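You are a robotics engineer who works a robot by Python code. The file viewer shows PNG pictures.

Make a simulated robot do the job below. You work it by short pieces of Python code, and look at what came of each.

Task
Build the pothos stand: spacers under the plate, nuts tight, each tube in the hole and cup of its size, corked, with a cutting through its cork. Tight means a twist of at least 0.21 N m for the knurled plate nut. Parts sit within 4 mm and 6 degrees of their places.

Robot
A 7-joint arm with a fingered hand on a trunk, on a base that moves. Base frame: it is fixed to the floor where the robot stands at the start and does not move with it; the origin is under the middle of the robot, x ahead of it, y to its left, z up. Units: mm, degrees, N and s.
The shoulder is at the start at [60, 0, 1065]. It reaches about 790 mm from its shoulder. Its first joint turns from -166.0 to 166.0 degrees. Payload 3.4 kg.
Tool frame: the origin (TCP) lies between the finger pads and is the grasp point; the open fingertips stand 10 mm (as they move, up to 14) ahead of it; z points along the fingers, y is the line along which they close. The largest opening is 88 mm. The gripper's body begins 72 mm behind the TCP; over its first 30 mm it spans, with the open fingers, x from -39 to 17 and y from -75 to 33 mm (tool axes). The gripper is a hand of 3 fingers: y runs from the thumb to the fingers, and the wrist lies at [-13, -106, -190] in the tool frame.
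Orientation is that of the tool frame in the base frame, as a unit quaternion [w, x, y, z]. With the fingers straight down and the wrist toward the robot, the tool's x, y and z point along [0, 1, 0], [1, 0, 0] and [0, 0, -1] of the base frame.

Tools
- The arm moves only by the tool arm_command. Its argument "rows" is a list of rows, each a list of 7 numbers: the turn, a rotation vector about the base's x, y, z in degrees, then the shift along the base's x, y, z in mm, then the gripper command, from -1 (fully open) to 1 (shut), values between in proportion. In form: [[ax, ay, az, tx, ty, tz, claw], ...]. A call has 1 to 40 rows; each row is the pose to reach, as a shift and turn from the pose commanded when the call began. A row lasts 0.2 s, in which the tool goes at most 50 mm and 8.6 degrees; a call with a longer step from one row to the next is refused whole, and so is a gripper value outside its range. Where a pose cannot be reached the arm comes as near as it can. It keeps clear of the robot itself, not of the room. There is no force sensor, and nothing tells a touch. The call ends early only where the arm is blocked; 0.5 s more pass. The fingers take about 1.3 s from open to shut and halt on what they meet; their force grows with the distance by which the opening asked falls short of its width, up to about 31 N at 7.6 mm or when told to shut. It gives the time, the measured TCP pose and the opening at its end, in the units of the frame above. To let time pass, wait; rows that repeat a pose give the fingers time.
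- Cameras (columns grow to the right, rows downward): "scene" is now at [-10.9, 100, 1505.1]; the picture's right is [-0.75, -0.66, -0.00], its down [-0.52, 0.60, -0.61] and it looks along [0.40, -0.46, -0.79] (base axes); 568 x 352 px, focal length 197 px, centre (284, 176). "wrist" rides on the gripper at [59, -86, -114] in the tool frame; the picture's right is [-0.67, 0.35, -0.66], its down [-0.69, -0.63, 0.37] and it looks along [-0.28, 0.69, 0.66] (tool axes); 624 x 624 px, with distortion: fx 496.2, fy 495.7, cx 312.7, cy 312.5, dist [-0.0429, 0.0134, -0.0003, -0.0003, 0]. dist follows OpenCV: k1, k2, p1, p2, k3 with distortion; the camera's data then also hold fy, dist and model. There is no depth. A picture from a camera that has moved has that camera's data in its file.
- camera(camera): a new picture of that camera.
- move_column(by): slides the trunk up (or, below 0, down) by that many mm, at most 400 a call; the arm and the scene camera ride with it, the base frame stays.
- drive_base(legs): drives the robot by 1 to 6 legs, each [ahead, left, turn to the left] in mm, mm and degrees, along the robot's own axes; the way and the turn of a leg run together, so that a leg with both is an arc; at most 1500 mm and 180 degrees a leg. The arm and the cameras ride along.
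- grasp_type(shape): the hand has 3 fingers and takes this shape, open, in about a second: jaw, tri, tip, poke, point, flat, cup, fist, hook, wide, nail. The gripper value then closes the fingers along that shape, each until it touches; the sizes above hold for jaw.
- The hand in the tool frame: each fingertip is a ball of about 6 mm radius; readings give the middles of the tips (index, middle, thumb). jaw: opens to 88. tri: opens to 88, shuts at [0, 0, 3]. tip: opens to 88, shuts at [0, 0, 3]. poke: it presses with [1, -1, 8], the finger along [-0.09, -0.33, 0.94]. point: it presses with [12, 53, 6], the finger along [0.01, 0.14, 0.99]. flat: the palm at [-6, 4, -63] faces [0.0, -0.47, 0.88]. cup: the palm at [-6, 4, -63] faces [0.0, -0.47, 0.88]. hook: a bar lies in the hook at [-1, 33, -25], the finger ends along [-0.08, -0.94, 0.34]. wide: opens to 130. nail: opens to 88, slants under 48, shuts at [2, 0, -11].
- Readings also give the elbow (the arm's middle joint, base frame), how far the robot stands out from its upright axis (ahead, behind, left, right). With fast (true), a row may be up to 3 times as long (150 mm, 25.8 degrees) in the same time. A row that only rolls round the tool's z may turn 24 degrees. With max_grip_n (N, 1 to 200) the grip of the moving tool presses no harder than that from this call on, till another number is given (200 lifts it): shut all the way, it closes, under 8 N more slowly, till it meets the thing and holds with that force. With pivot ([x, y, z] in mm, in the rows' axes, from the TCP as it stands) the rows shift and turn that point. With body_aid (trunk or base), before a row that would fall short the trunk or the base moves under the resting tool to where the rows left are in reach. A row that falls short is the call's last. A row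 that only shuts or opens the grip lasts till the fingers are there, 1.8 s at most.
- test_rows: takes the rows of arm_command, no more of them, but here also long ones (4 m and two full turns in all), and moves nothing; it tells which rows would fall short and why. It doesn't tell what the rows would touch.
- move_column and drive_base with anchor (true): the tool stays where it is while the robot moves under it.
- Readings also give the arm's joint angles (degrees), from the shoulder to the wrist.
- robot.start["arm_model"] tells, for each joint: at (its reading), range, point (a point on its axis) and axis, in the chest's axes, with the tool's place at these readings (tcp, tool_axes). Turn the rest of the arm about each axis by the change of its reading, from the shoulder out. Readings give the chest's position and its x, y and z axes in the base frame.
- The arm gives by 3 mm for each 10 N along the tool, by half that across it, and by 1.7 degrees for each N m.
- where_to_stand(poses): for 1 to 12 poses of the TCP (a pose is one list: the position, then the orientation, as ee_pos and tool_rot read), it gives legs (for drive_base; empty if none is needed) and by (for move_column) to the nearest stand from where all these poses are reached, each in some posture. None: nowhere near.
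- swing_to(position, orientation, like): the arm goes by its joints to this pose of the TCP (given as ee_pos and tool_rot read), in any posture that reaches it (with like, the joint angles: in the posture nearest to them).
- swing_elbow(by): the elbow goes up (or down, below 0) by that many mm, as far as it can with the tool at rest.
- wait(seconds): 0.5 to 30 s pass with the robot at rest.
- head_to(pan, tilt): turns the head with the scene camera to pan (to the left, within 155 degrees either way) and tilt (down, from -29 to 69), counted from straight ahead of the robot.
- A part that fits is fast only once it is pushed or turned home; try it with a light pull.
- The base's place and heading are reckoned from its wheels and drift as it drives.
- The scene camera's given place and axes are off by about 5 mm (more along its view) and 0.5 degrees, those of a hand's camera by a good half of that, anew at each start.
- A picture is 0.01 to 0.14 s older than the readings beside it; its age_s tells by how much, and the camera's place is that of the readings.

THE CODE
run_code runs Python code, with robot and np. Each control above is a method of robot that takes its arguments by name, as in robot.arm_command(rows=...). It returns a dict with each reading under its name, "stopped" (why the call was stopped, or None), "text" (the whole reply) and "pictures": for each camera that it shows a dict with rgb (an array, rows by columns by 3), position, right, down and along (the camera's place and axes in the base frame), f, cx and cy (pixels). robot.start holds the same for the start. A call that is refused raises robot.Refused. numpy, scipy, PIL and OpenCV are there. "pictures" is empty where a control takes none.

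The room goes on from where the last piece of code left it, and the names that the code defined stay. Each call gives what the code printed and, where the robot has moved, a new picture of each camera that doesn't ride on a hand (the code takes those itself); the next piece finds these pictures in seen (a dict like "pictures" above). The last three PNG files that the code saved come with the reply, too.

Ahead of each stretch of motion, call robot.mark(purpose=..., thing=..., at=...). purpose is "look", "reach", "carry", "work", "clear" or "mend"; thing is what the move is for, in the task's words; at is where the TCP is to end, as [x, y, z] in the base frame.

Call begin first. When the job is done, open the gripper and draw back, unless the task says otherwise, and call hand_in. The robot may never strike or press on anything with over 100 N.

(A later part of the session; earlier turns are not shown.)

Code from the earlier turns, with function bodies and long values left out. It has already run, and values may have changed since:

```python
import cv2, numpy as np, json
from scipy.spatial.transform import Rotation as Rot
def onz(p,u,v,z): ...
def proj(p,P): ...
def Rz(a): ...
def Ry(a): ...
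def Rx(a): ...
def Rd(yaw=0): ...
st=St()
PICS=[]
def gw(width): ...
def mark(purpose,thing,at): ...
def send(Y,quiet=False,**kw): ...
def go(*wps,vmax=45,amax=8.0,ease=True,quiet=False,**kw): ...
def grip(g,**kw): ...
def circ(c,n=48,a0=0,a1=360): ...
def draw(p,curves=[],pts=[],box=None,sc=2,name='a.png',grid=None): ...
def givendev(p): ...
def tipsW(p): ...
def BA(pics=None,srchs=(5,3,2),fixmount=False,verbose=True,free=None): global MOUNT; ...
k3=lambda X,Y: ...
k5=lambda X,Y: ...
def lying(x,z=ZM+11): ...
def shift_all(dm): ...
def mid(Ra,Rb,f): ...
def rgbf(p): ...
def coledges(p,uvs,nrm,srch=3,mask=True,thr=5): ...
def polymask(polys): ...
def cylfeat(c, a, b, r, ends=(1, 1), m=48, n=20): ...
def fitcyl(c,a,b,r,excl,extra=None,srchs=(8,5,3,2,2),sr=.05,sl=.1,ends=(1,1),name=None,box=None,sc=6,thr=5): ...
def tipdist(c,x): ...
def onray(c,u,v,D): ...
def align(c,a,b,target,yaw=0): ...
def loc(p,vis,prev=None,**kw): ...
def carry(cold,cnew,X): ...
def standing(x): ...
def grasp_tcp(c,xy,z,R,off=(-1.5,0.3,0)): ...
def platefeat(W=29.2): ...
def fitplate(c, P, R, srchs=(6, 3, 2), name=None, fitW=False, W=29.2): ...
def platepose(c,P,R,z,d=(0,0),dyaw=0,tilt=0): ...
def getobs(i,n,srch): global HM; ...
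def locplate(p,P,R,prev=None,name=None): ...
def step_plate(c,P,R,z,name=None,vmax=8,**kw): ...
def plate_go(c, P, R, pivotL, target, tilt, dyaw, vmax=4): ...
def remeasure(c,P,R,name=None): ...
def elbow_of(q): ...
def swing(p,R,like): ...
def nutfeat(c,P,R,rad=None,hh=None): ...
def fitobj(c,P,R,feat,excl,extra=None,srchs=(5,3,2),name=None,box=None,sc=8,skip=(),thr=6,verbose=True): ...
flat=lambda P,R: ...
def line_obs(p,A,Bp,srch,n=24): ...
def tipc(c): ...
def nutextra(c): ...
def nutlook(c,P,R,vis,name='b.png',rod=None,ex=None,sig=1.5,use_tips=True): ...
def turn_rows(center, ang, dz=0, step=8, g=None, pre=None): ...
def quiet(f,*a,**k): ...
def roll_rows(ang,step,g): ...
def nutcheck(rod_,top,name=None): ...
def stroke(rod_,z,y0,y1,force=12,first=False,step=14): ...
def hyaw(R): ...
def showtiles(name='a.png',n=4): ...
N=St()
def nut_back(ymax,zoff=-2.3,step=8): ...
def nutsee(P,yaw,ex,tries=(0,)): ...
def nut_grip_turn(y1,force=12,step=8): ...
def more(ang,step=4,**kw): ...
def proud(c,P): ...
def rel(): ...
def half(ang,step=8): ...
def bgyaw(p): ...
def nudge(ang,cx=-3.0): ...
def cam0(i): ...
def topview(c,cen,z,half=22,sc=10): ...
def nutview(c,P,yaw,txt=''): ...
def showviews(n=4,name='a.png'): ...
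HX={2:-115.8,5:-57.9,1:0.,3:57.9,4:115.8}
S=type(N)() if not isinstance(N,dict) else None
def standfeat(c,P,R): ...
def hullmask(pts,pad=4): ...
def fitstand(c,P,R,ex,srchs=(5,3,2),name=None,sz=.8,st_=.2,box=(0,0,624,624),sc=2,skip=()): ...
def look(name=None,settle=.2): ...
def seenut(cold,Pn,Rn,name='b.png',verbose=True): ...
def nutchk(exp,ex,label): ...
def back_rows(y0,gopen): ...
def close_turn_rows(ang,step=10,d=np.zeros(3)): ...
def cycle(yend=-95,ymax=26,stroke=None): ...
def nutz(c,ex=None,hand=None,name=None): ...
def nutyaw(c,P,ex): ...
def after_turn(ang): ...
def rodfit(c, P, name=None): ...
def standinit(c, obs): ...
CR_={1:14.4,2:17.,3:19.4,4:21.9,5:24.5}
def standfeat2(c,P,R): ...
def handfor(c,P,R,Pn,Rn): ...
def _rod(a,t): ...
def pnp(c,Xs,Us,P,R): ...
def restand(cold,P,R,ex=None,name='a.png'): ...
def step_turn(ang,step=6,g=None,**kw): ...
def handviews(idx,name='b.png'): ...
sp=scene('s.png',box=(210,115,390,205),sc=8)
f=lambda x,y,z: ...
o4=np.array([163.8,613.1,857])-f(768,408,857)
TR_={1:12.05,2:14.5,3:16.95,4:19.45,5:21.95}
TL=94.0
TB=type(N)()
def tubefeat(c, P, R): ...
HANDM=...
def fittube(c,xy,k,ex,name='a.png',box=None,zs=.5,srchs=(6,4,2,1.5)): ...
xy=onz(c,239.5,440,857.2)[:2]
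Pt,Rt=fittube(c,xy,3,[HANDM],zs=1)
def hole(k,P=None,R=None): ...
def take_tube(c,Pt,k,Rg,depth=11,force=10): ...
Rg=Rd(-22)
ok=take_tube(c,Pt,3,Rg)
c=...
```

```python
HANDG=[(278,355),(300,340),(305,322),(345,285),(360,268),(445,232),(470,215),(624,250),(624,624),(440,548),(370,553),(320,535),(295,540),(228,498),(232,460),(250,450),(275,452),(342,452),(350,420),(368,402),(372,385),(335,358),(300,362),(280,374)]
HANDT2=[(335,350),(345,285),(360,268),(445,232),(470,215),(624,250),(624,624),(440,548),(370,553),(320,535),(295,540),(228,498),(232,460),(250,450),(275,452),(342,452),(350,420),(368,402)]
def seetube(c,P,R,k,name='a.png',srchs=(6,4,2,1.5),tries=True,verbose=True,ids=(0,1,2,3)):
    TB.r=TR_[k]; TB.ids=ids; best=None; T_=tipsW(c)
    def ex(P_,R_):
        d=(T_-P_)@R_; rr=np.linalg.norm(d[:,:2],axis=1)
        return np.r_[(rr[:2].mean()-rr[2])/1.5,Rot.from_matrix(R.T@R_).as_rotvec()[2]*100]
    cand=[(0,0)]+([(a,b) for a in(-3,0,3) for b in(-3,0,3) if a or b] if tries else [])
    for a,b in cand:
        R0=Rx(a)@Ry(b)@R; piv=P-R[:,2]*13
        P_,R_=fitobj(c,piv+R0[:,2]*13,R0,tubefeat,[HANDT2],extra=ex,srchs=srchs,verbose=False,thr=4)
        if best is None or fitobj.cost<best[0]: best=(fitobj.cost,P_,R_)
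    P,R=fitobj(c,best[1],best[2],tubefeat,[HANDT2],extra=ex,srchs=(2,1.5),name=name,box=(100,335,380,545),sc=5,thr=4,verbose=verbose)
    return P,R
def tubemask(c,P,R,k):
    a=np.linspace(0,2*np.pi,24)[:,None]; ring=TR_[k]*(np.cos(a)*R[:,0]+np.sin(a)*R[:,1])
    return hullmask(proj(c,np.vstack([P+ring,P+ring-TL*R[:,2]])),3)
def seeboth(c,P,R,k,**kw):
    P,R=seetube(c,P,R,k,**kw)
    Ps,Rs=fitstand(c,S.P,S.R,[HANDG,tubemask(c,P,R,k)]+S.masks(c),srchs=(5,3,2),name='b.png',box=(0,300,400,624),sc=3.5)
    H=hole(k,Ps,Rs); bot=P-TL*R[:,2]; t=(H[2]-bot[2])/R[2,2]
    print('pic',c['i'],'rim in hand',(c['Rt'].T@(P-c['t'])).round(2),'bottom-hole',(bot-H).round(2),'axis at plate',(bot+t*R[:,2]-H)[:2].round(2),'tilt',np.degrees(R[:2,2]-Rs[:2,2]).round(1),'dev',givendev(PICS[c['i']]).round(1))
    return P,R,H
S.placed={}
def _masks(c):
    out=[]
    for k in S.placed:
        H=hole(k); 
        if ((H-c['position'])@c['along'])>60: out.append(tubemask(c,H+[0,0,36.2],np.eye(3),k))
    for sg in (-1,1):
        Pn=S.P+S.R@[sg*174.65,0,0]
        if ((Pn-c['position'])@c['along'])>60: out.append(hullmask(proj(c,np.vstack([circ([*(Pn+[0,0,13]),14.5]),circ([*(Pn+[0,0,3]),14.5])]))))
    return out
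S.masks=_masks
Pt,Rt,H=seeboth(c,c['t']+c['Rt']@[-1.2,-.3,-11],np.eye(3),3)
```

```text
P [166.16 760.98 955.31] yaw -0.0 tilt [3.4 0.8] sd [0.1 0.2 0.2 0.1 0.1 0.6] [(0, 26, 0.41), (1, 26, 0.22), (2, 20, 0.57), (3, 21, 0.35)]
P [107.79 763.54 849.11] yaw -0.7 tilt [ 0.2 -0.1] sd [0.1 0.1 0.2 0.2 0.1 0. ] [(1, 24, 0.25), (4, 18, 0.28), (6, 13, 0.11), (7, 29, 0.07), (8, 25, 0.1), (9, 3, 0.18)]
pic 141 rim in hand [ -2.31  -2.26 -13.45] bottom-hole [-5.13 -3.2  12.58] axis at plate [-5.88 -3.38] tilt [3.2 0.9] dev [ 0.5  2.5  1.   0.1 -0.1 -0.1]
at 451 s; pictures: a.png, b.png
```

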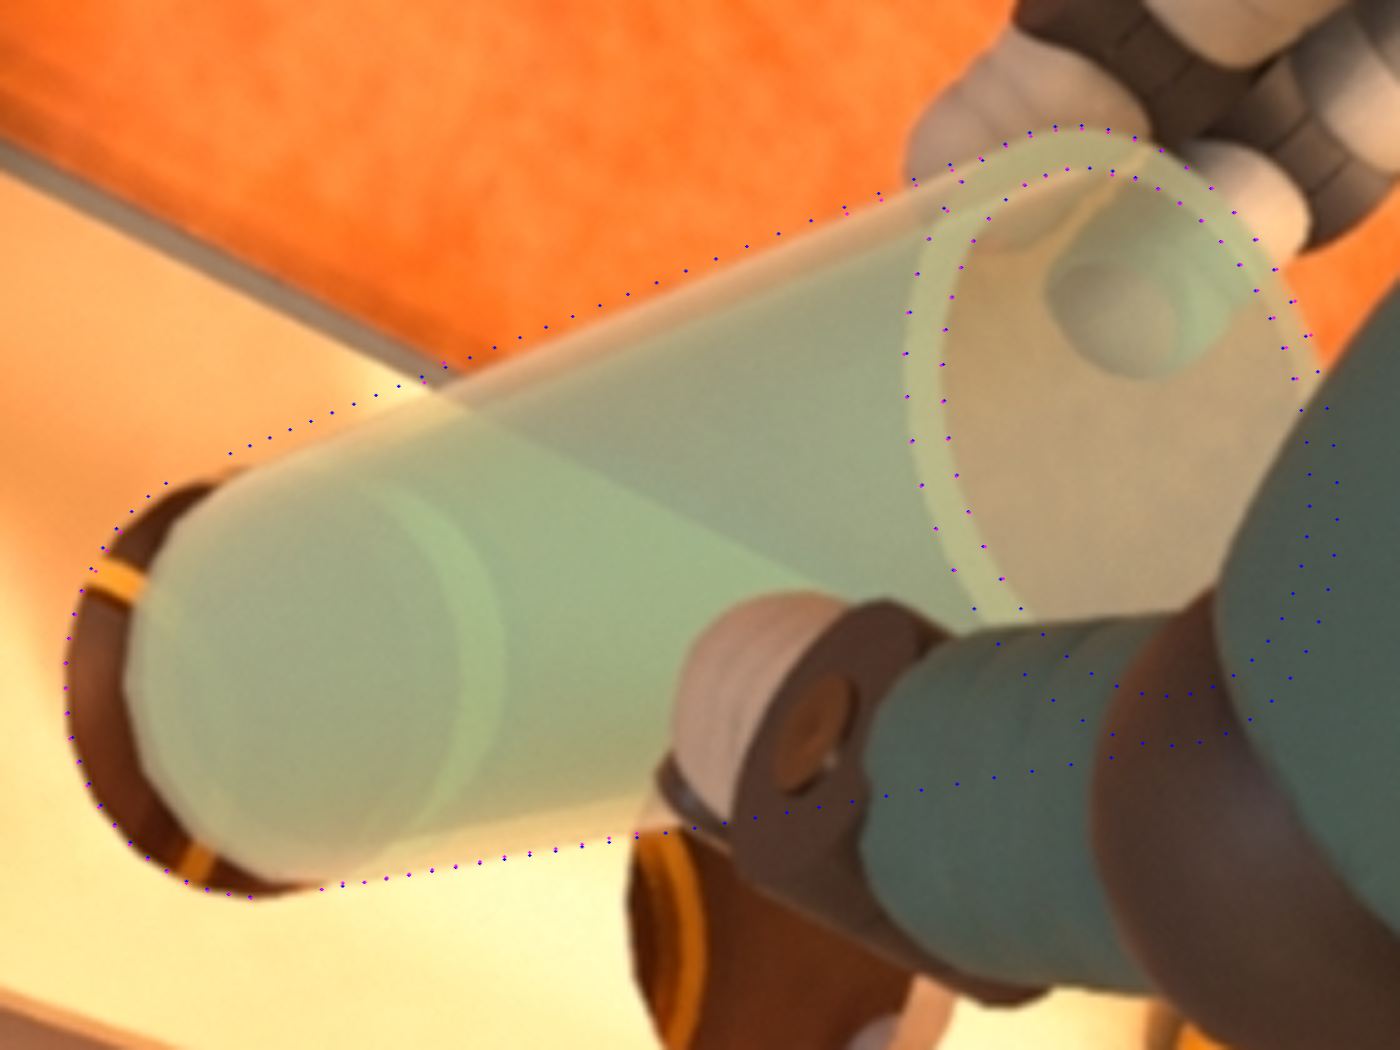

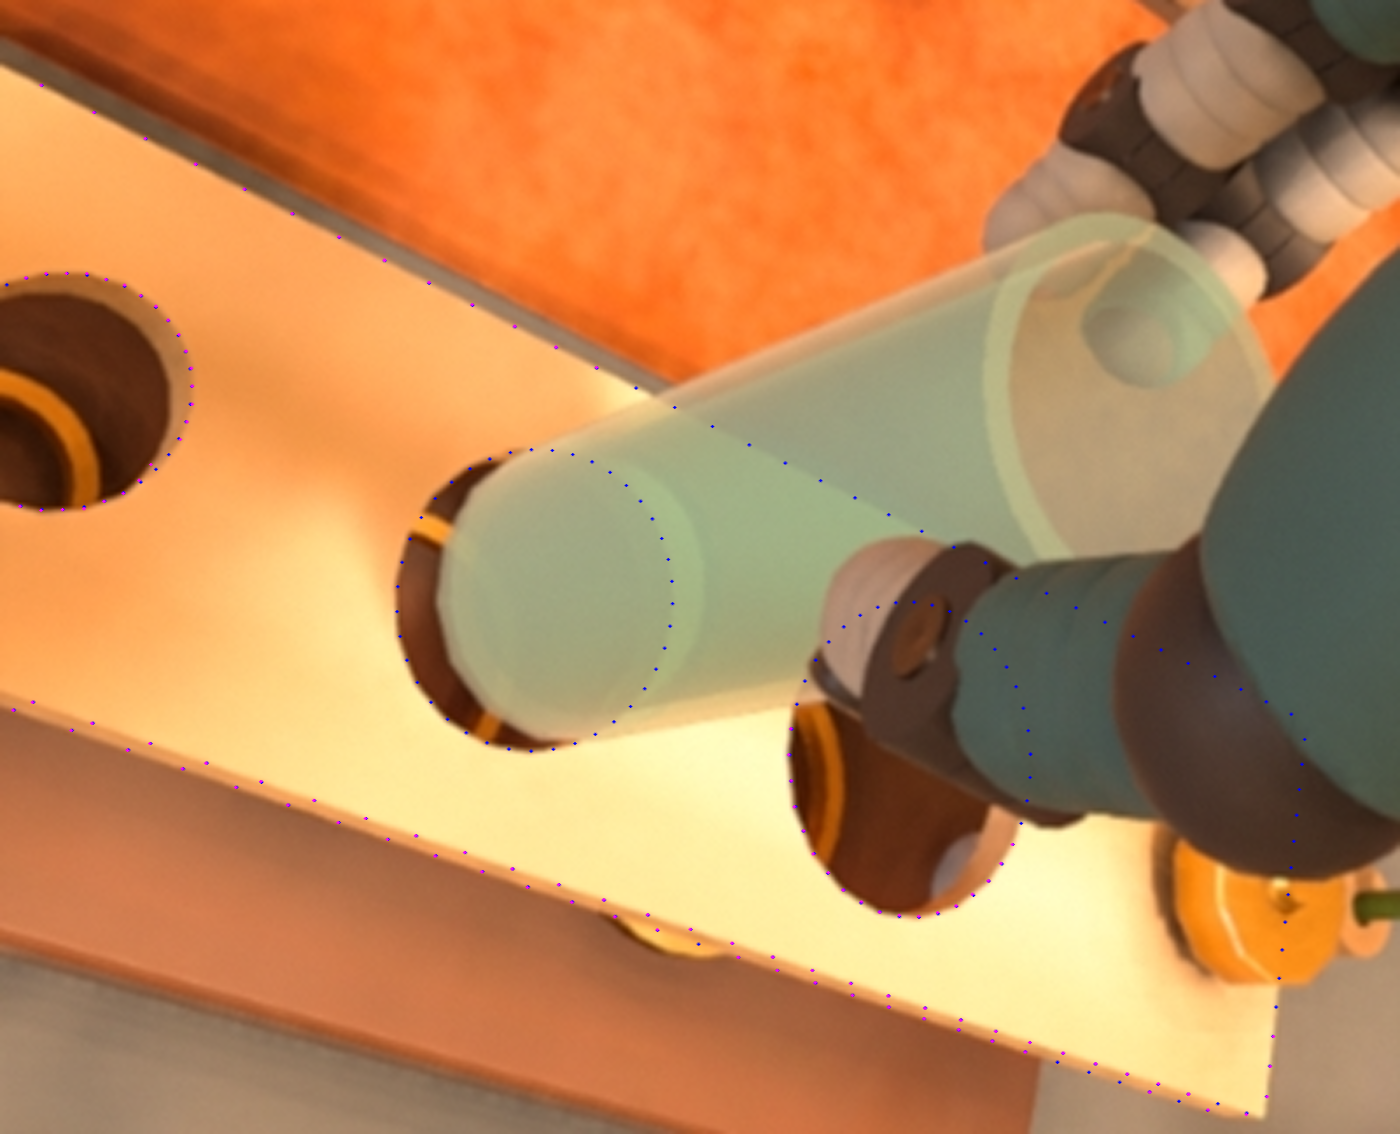

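```python
def seetube(c,P,R,k,name='a.png',srchs=(6,4,2,1.5),tries=True,verbose=True,foot=True):
    TB.r=TR_[k]; TB.ids=(0,1,2); best=None; T_=tipsW(c)
    def ex(P_,R_):
        d=(T_-P_)@R_; rr=np.linalg.norm(d[:,:2],axis=1)
        return np.r_[(rr[:2].mean()-rr[2])/1.5,Rot.from_matrix(R.T@R_).as_rotvec()[2]*100]
    cand=[(0,0)]+([(a,b) for a in(-3,0,3) for b in(-3,0,3) if a or b] if tries else [])
    for a,b in cand:
        R0=Rx(a)@Ry(b)@R; piv=P-R[:,2]*13; TB.ids=(0,1,2)
        P_,R_=fitobj(c,piv+R0[:,2]*13,R0,tubefeat,[HANDT2],extra=ex,srchs=srchs,verbose=False,thr=4); cost=fitobj.cost
        if foot:
            TB.ids=(0,1,2,3); P_,R_=fitobj(c,P_,R_,tubefeat,[HANDT2],extra=ex,srchs=(3.5,2),verbose=False,thr=4); cost=fitobj.cost
        if best is None or cost<best[0]: best=(cost,P_,R_)
    P,R=fitobj(c,best[1],best[2],tubefeat,[HANDT2],extra=ex,srchs=(1.5,1.5),name=name,box=(100,335,380,545),sc=5,thr=4,verbose=verbose)
    return P,R
Pt,Rt,H=seeboth(c,c['t']+c['Rt']@[-1.2,-.3,-11],np.eye(3),3)
```

```text
P [168.01 762.61 952.99] yaw -0.0 tilt [1.4 0.2] sd [0.1 0.1 0.2 0.1 0.  0.6] [(0, 24, 0.07), (1, 25, 0.08), (2, 41, 0.19), (3, 23, 0.23)]
P [107.68 763.54 849.07] yaw -0.7 tilt [ 0.1 -0.1] sd [0.1 0.1 0.2 0.2 0.1 0. ] [(1, 24, 0.38), (3, 18, 0.22), (4, 18, 0.26), (6, 14, 0.11), (7, 29, 0.06), (8, 25, 0.12), (9, 3, 0.14)]
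pic 141 rim in hand [ -3.67  -0.2  -11.13] bottom-hole [ 0.2  -0.56 10.09] axis at plate [-0.04 -0.6 ] tilt [1.2 0.3] dev [ 0.5  2.5  1.   0.1 -0.1 -0.1]
at 451 s; pictures: a.png, b.png
```

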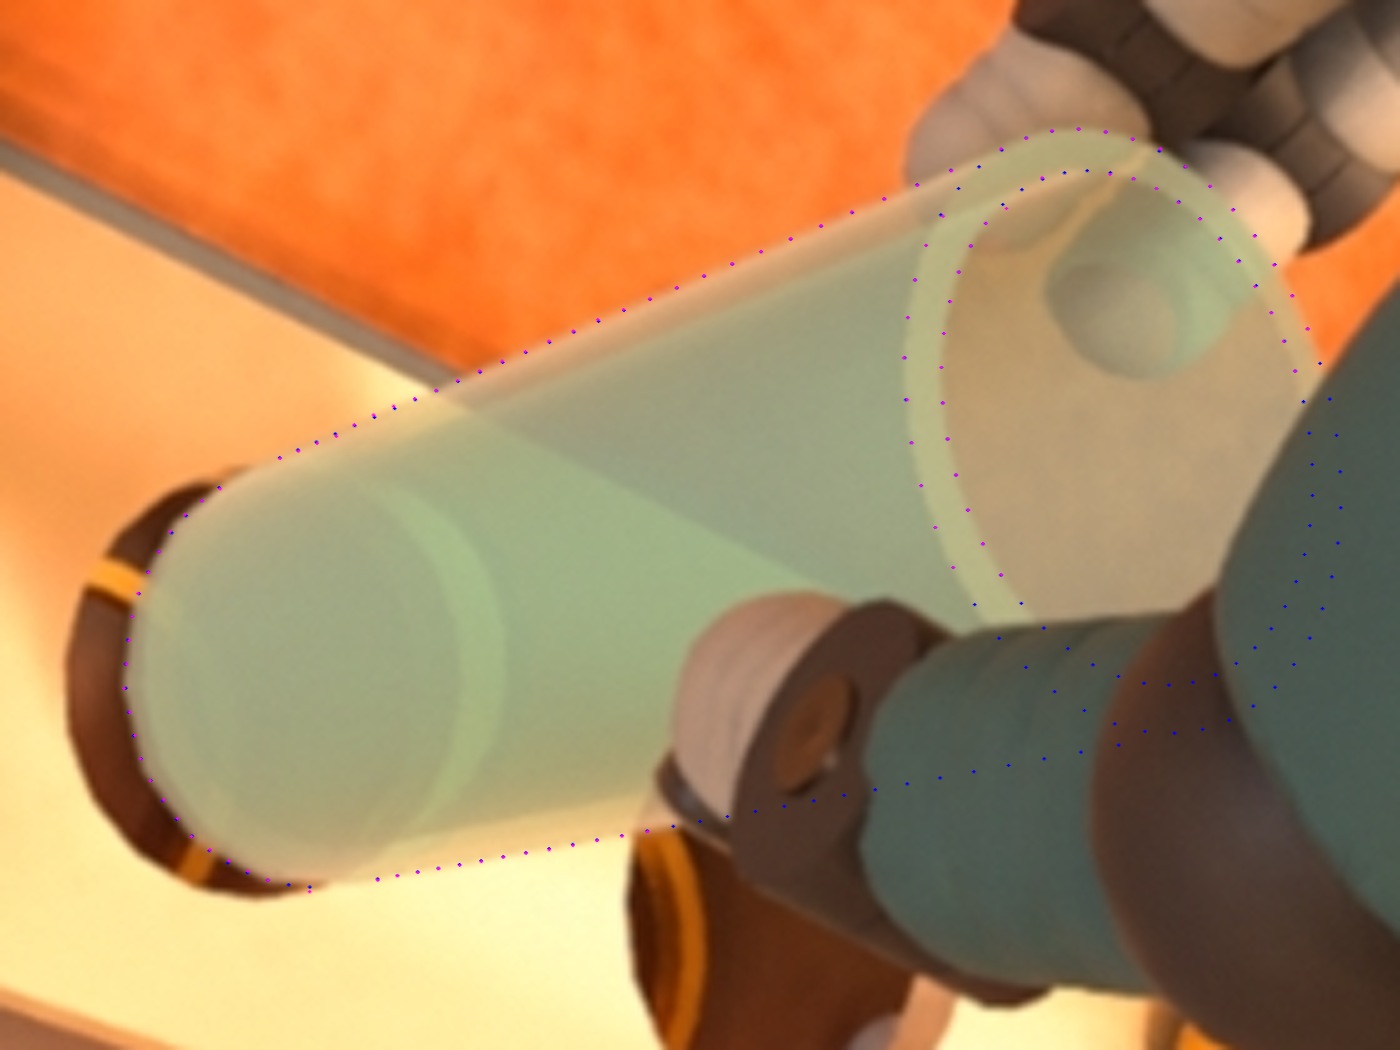

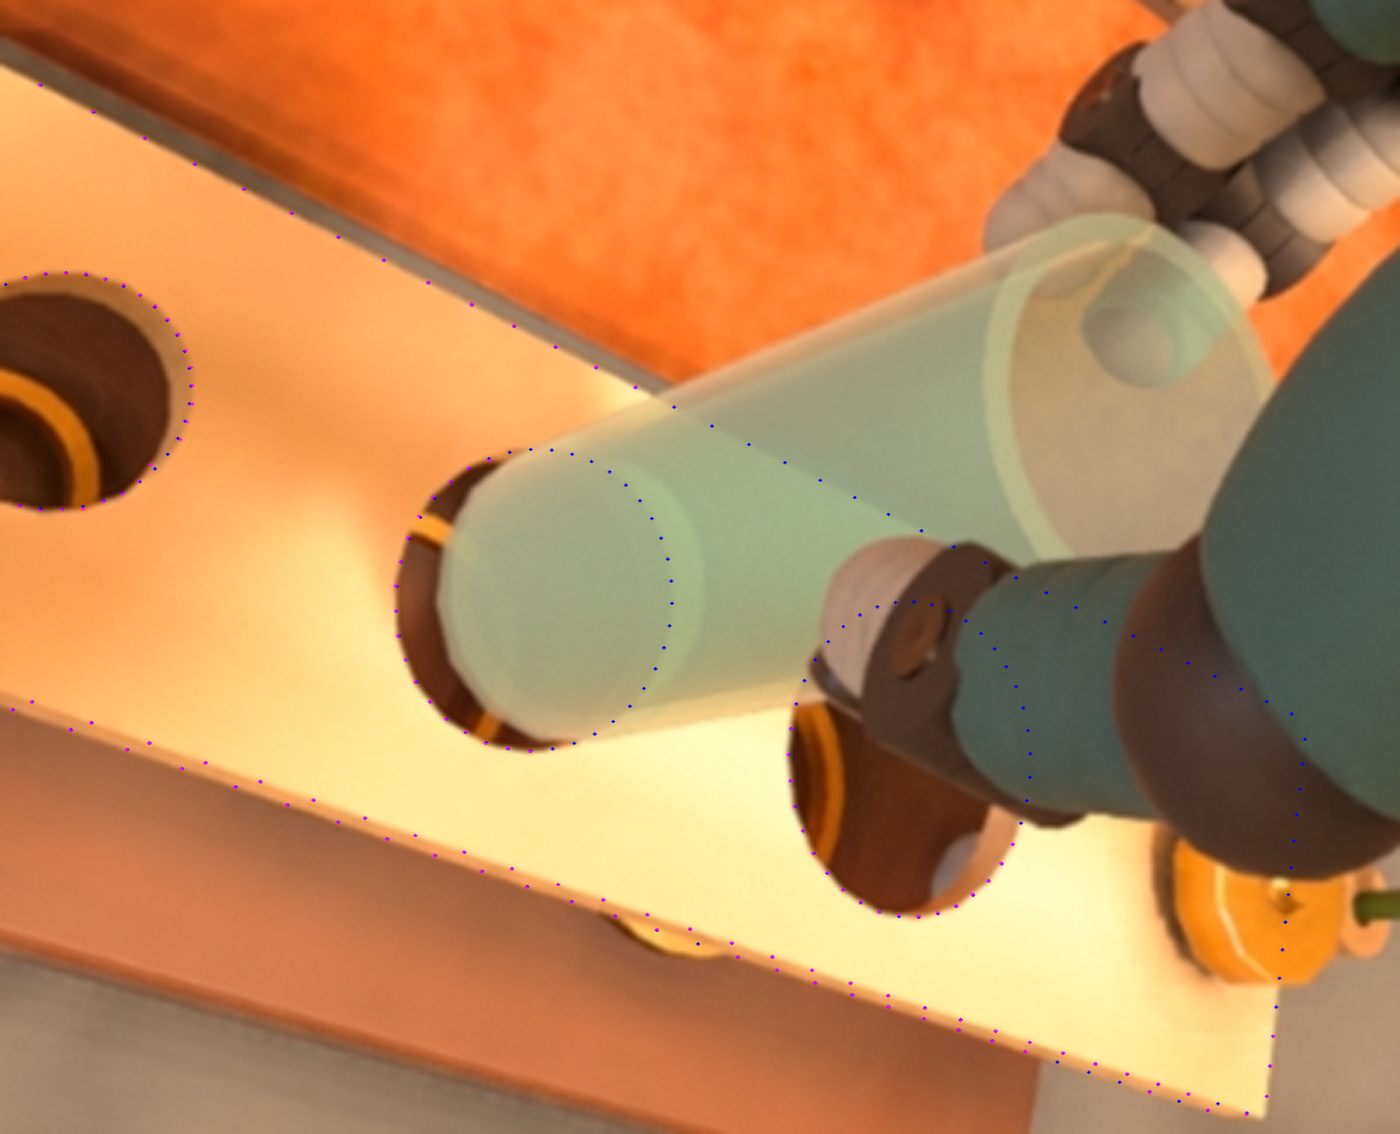

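```python
def relook(cold,P,R,k,**kw):
    cn=look(); P,R,H=seeboth(cn,carry(cold,cn,P)[0],cn['Rt']@cold['Rt'].T@R,k,tries=False,srchs=(4,2,1.5),**kw); return cn,P,R,H
tp,tR=align(c,Pt-TL*Rt[:,2],Pt,H+[0,0,2.5])
go((tp,tR),vmax=5)
c,Pt,Rt,H=relook(c,Pt,Rt,3)
```

```text
t 451.7 p [162.6 762.5 933.5] dp [ 0.  -0.  -0.2] dR [ 0.04  0.24 -0.21] w 27.1 q [ 26.  37.  32.  90. -57.  30.  53.] stop None
P [165.94 761.27 945.34] yaw -0.0 tilt [ 0.2 -0.1] sd [0.1 0.1 0.2 0.1 0.  0.6] [(0, 25, 0.1), (1, 26, 0.09), (2, 41, 0.15), (3, 20, 0.29)]
P [107.17 762.51 848.89] yaw -0.7 tilt [ 0.  -0.1] sd [0.1 0.1 0.2 0.2 0.1 0. ] [(1, 25, 0.34), (3, 15, 0.16), (4, 17, 0.1), (6, 14, 0.07), (7, 30, 0.05), (8, 27, 0.08), (9, 3, 0.11)]
pic 142 rim in hand [ -3.7   -0.18 -11.1 ] bottom-hole [ 0.55 -0.37  2.49] axis at plate [ 0.54 -0.37] tilt [ 0.2 -0. ] dev [ 0.2 -0.1  1.4  0.3  0.2 -0.2]
at 452 s; pictures: scene, a.png, b.png
```

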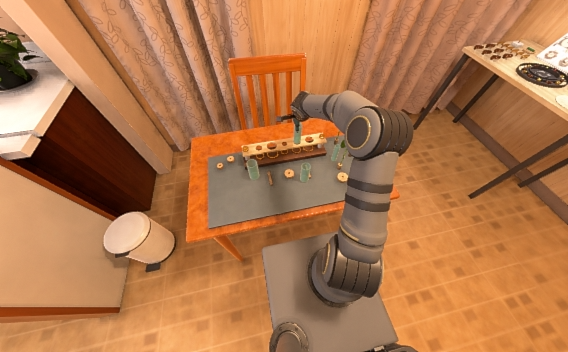

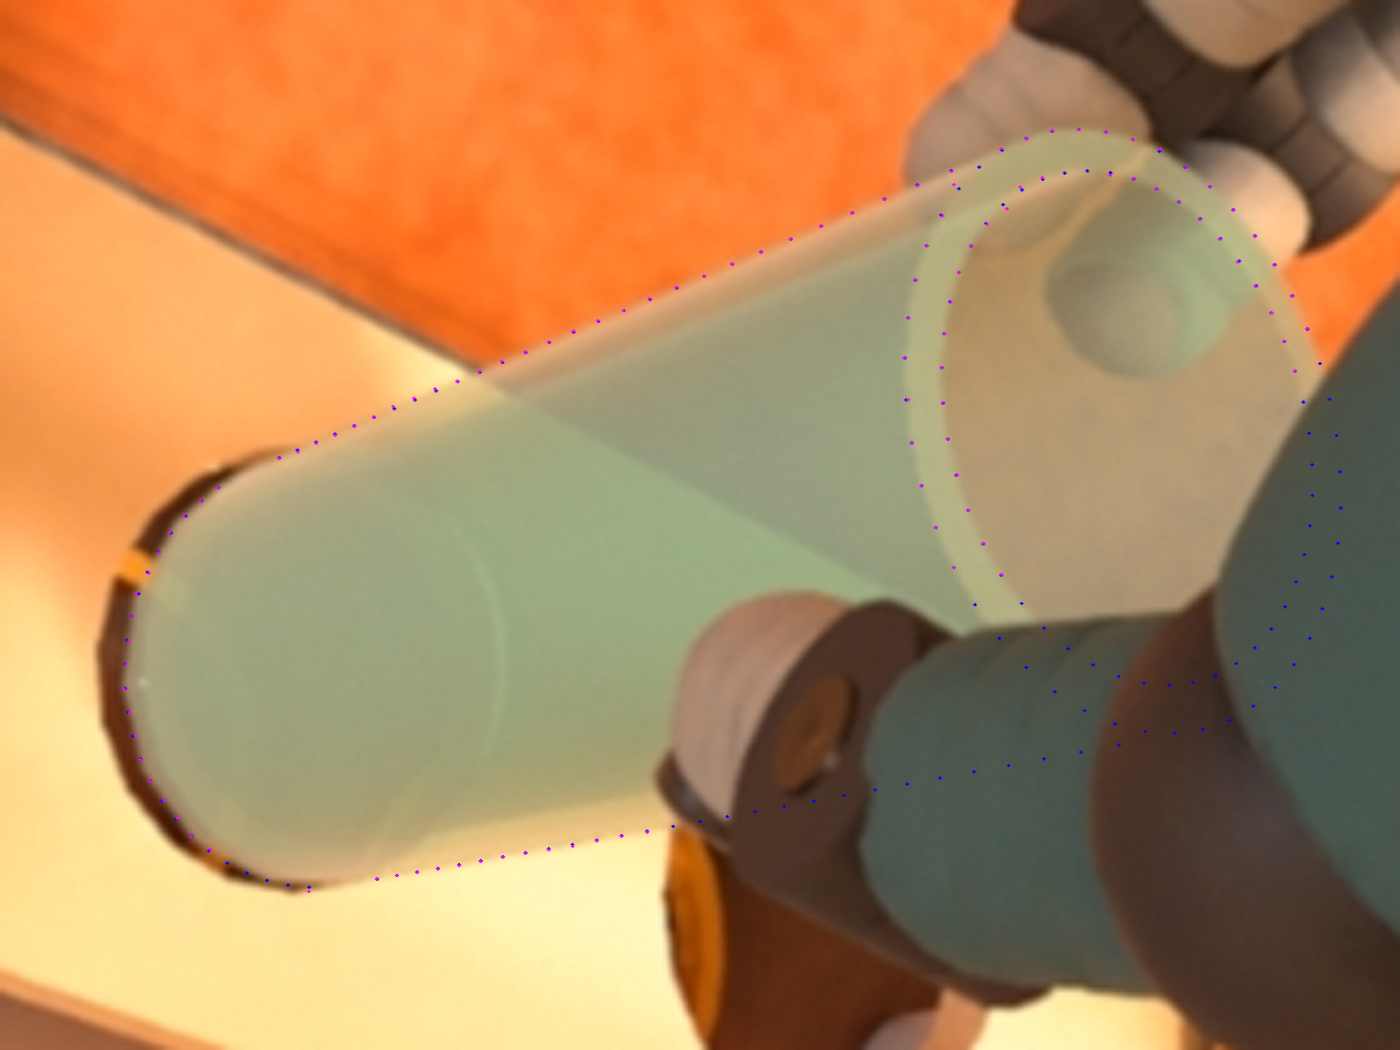

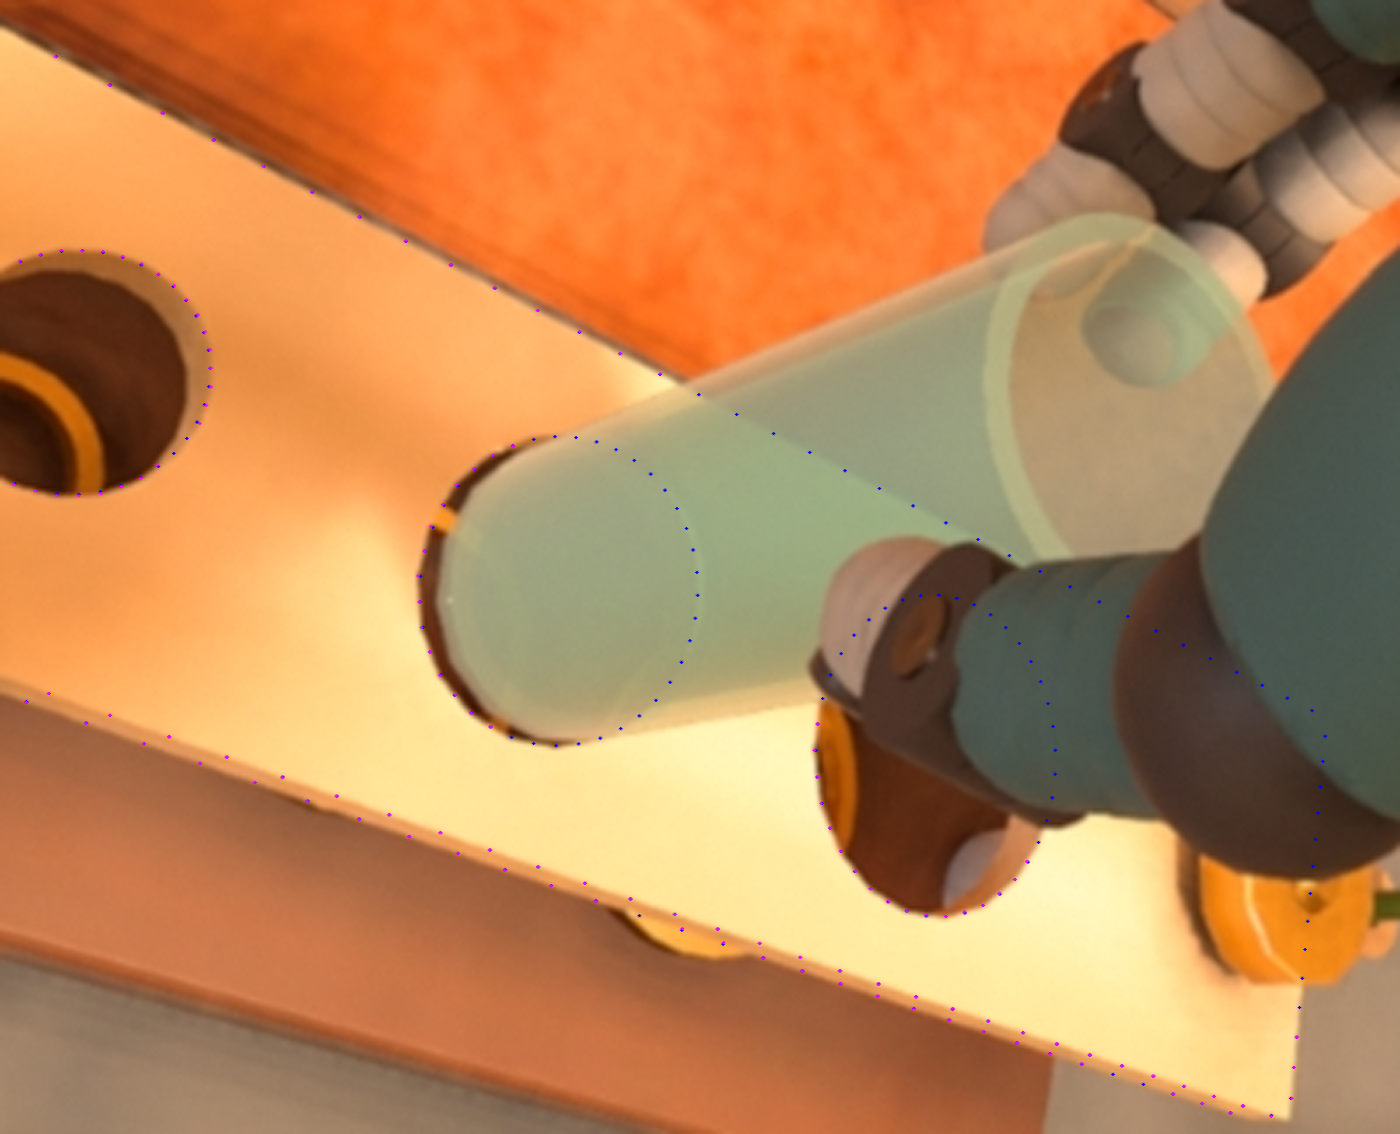

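```python
def enter(P,R,H,depth=3.0):
    bot=P-TL*R[:,2]; e=H-bot; h=-e[2]; g=st.g
    rows=[[0,0,0,e[0],e[1],-min(.6,max(h-1,0)),g],[0,0,0,e[0],e[1],-max(h-1,0),g],[0,0,0,e[0],e[1],-h-.5,g],[0,0,0,e[0],e[1],-h-depth,g]]
    return send(np.array(rows))
enter(Pt,Rt,H)
c,Pt,Rt,H=relook(c,Pt,Rt,3,foot=False)
```

```text
t 452.9 p [161.1 764.2 927.4] dp [-0.9  1.3 -0.8] dR [ 0.04  0.24 -0.21] w 27.1 q [ 25.  38.  31.  90. -58.  29.  54.] stop None
P [165.27 763.01 939.4 ] yaw -0.0 tilt [0.3 0.1] sd [0.1 0.1 0.2 0.1 0.1 0.6] [(0, 25, 0.09), (1, 26, 0.06), (2, 40, 0.13)]
P [107.99 763.5  849.16] yaw -0.7 tilt [0.1 0. ] sd [0.1 0.1 0.2 0.2 0.1 0. ] [(1, 28, 0.27), (3, 4, 0.22), (4, 17, 0.18), (6, 14, 0.12), (7, 30, 0.05), (8, 26, 0.08), (9, 3, 0.13)]
pic 143 rim in hand [ -3.58  -0.37 -11.31] bottom-hole [-1.14  0.1  -3.62] axis at plate [-1.12  0.11] tilt [0.2 0. ] dev [ 1.2  2.4  0.4  0.3  0.4 -0.2]
at 453 s; pictures: scene, a.png, b.png
```

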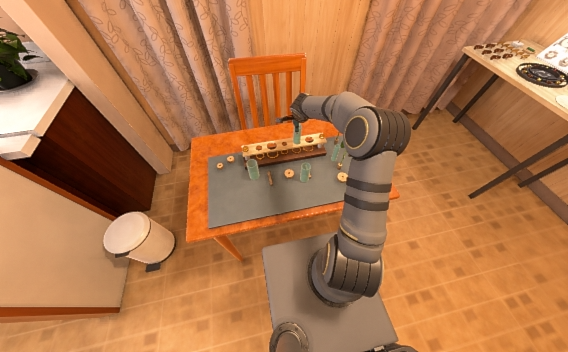

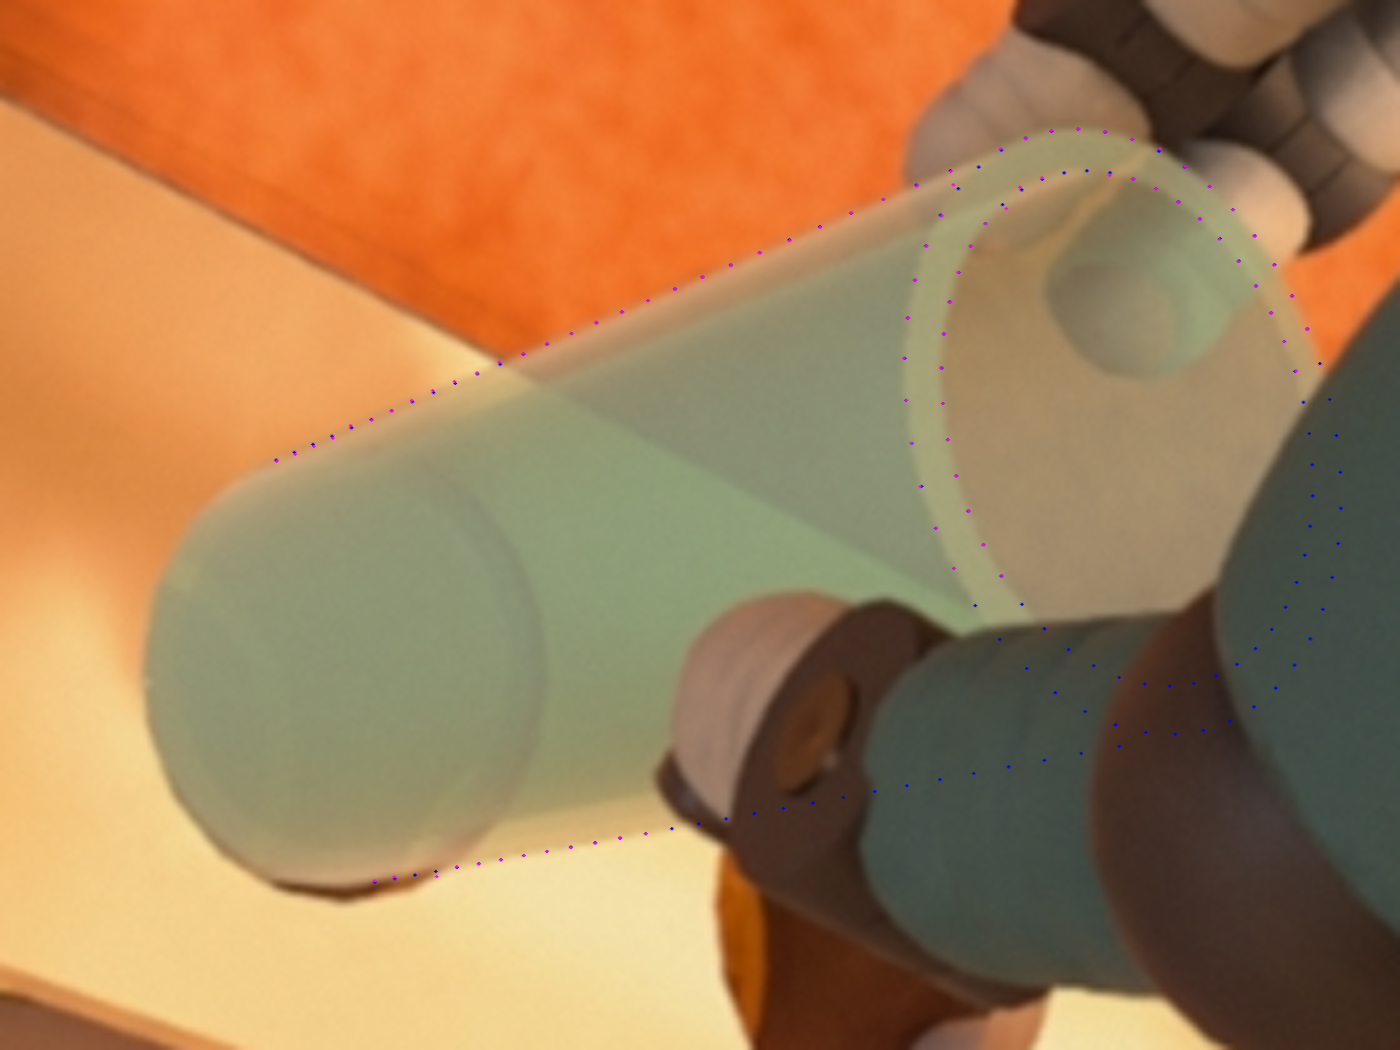

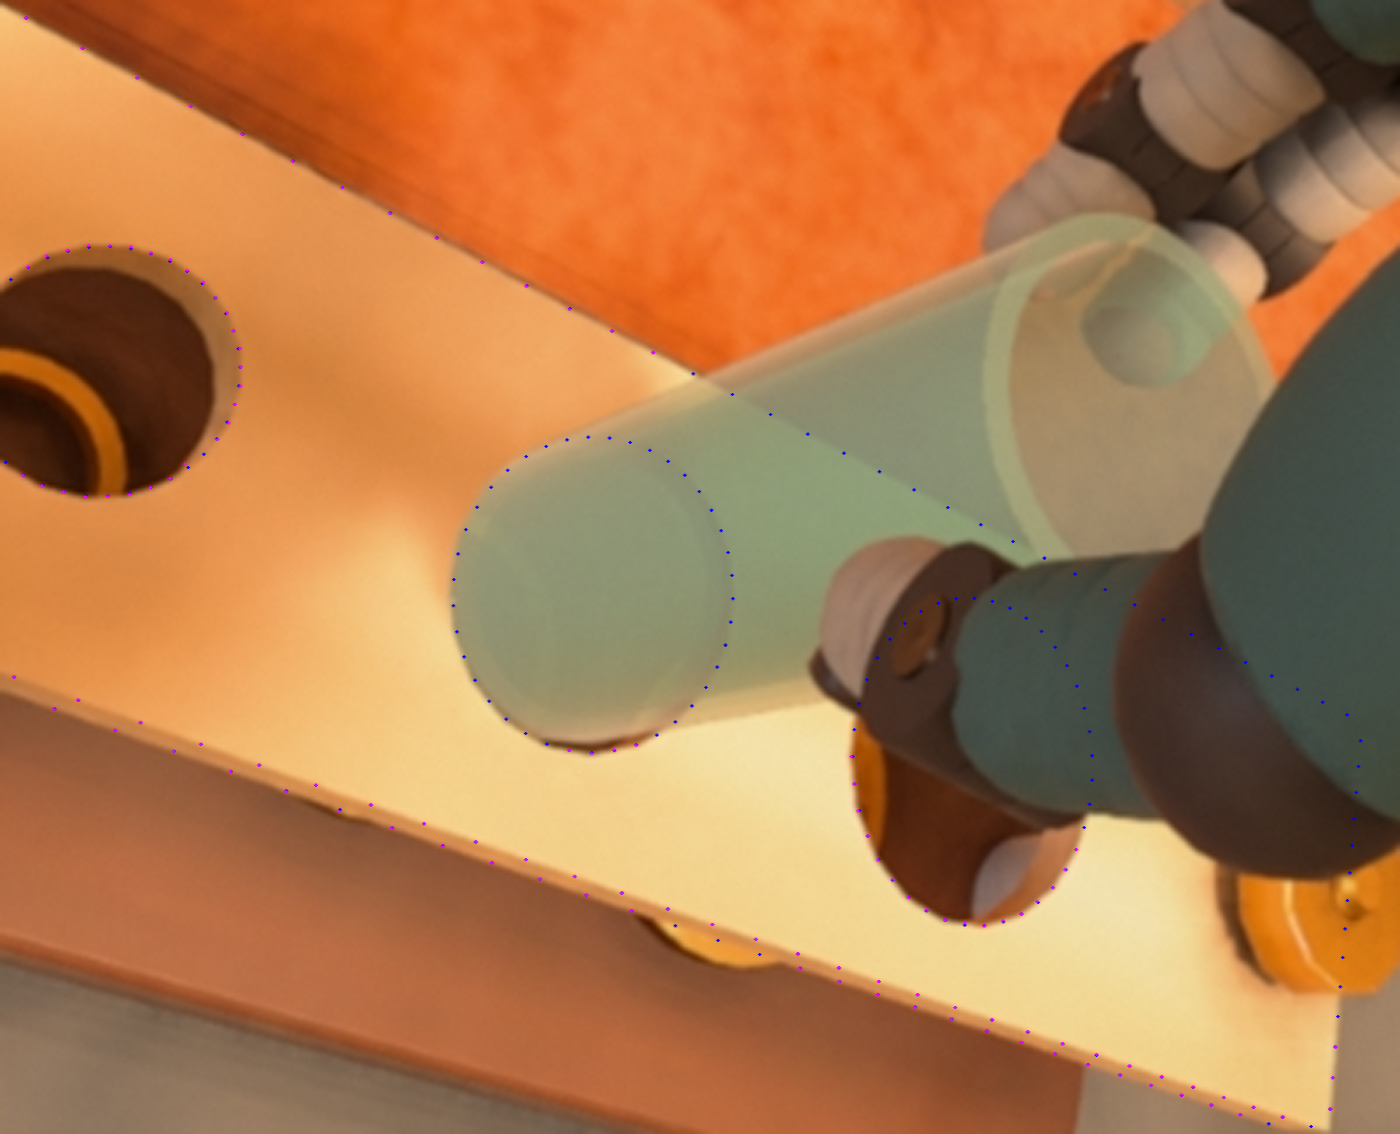

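```python
go((st.p+[0.7,0,-5],st.R),(st.p+[0.9,0,-46],st.R),vmax=11)
c,Pt,Rt,H=relook(c,Pt,Rt,3,foot=False); draw(c,[circ([*(H-[0,0,52.9]),CR_[3]])],box=(60,300,400,624),sc=4,name='w.png');
```

```text
t 455.3 p [162.2 763.4 882.7] dp [-0.7  0.5  0.5] dR [ 0.04  0.24 -0.21] w 27.0 q [ 22.  42.  26.  91. -66.  24.  63.] stop None
P [165.66 761.81 894.36] yaw -0.0 tilt [-0.3  0. ] sd [0.5 0.5 0.6 0.3 0.2 0.6] [(0, 25, 0.13), (1, 26, 0.09), (2, 17, 0.1)]
P [107.62 762.79 849.36] yaw -0.7 tilt [0. 0.] sd [0.  0.1 0.2 0.1 0.1 0. ] [(1, 39, 0.4), (3, 1, 0.35), (4, 8, 0.07), (6, 17, 0.07), (7, 29, 0.04), (8, 30, 0.08), (9, 3, 0.07)]
pic 144 rim in hand [ -3.14  -0.31 -11.41] bottom-hole [  0.7   -0.3  -48.96] axis at plate [ 0.41 -0.29] tilt [-0.4 -0. ] dev [ 0.8 -0.2  1.3  0.3  0.2 -0.2]
at 455 s; pictures: scene, a.png, b.png, w.png
```

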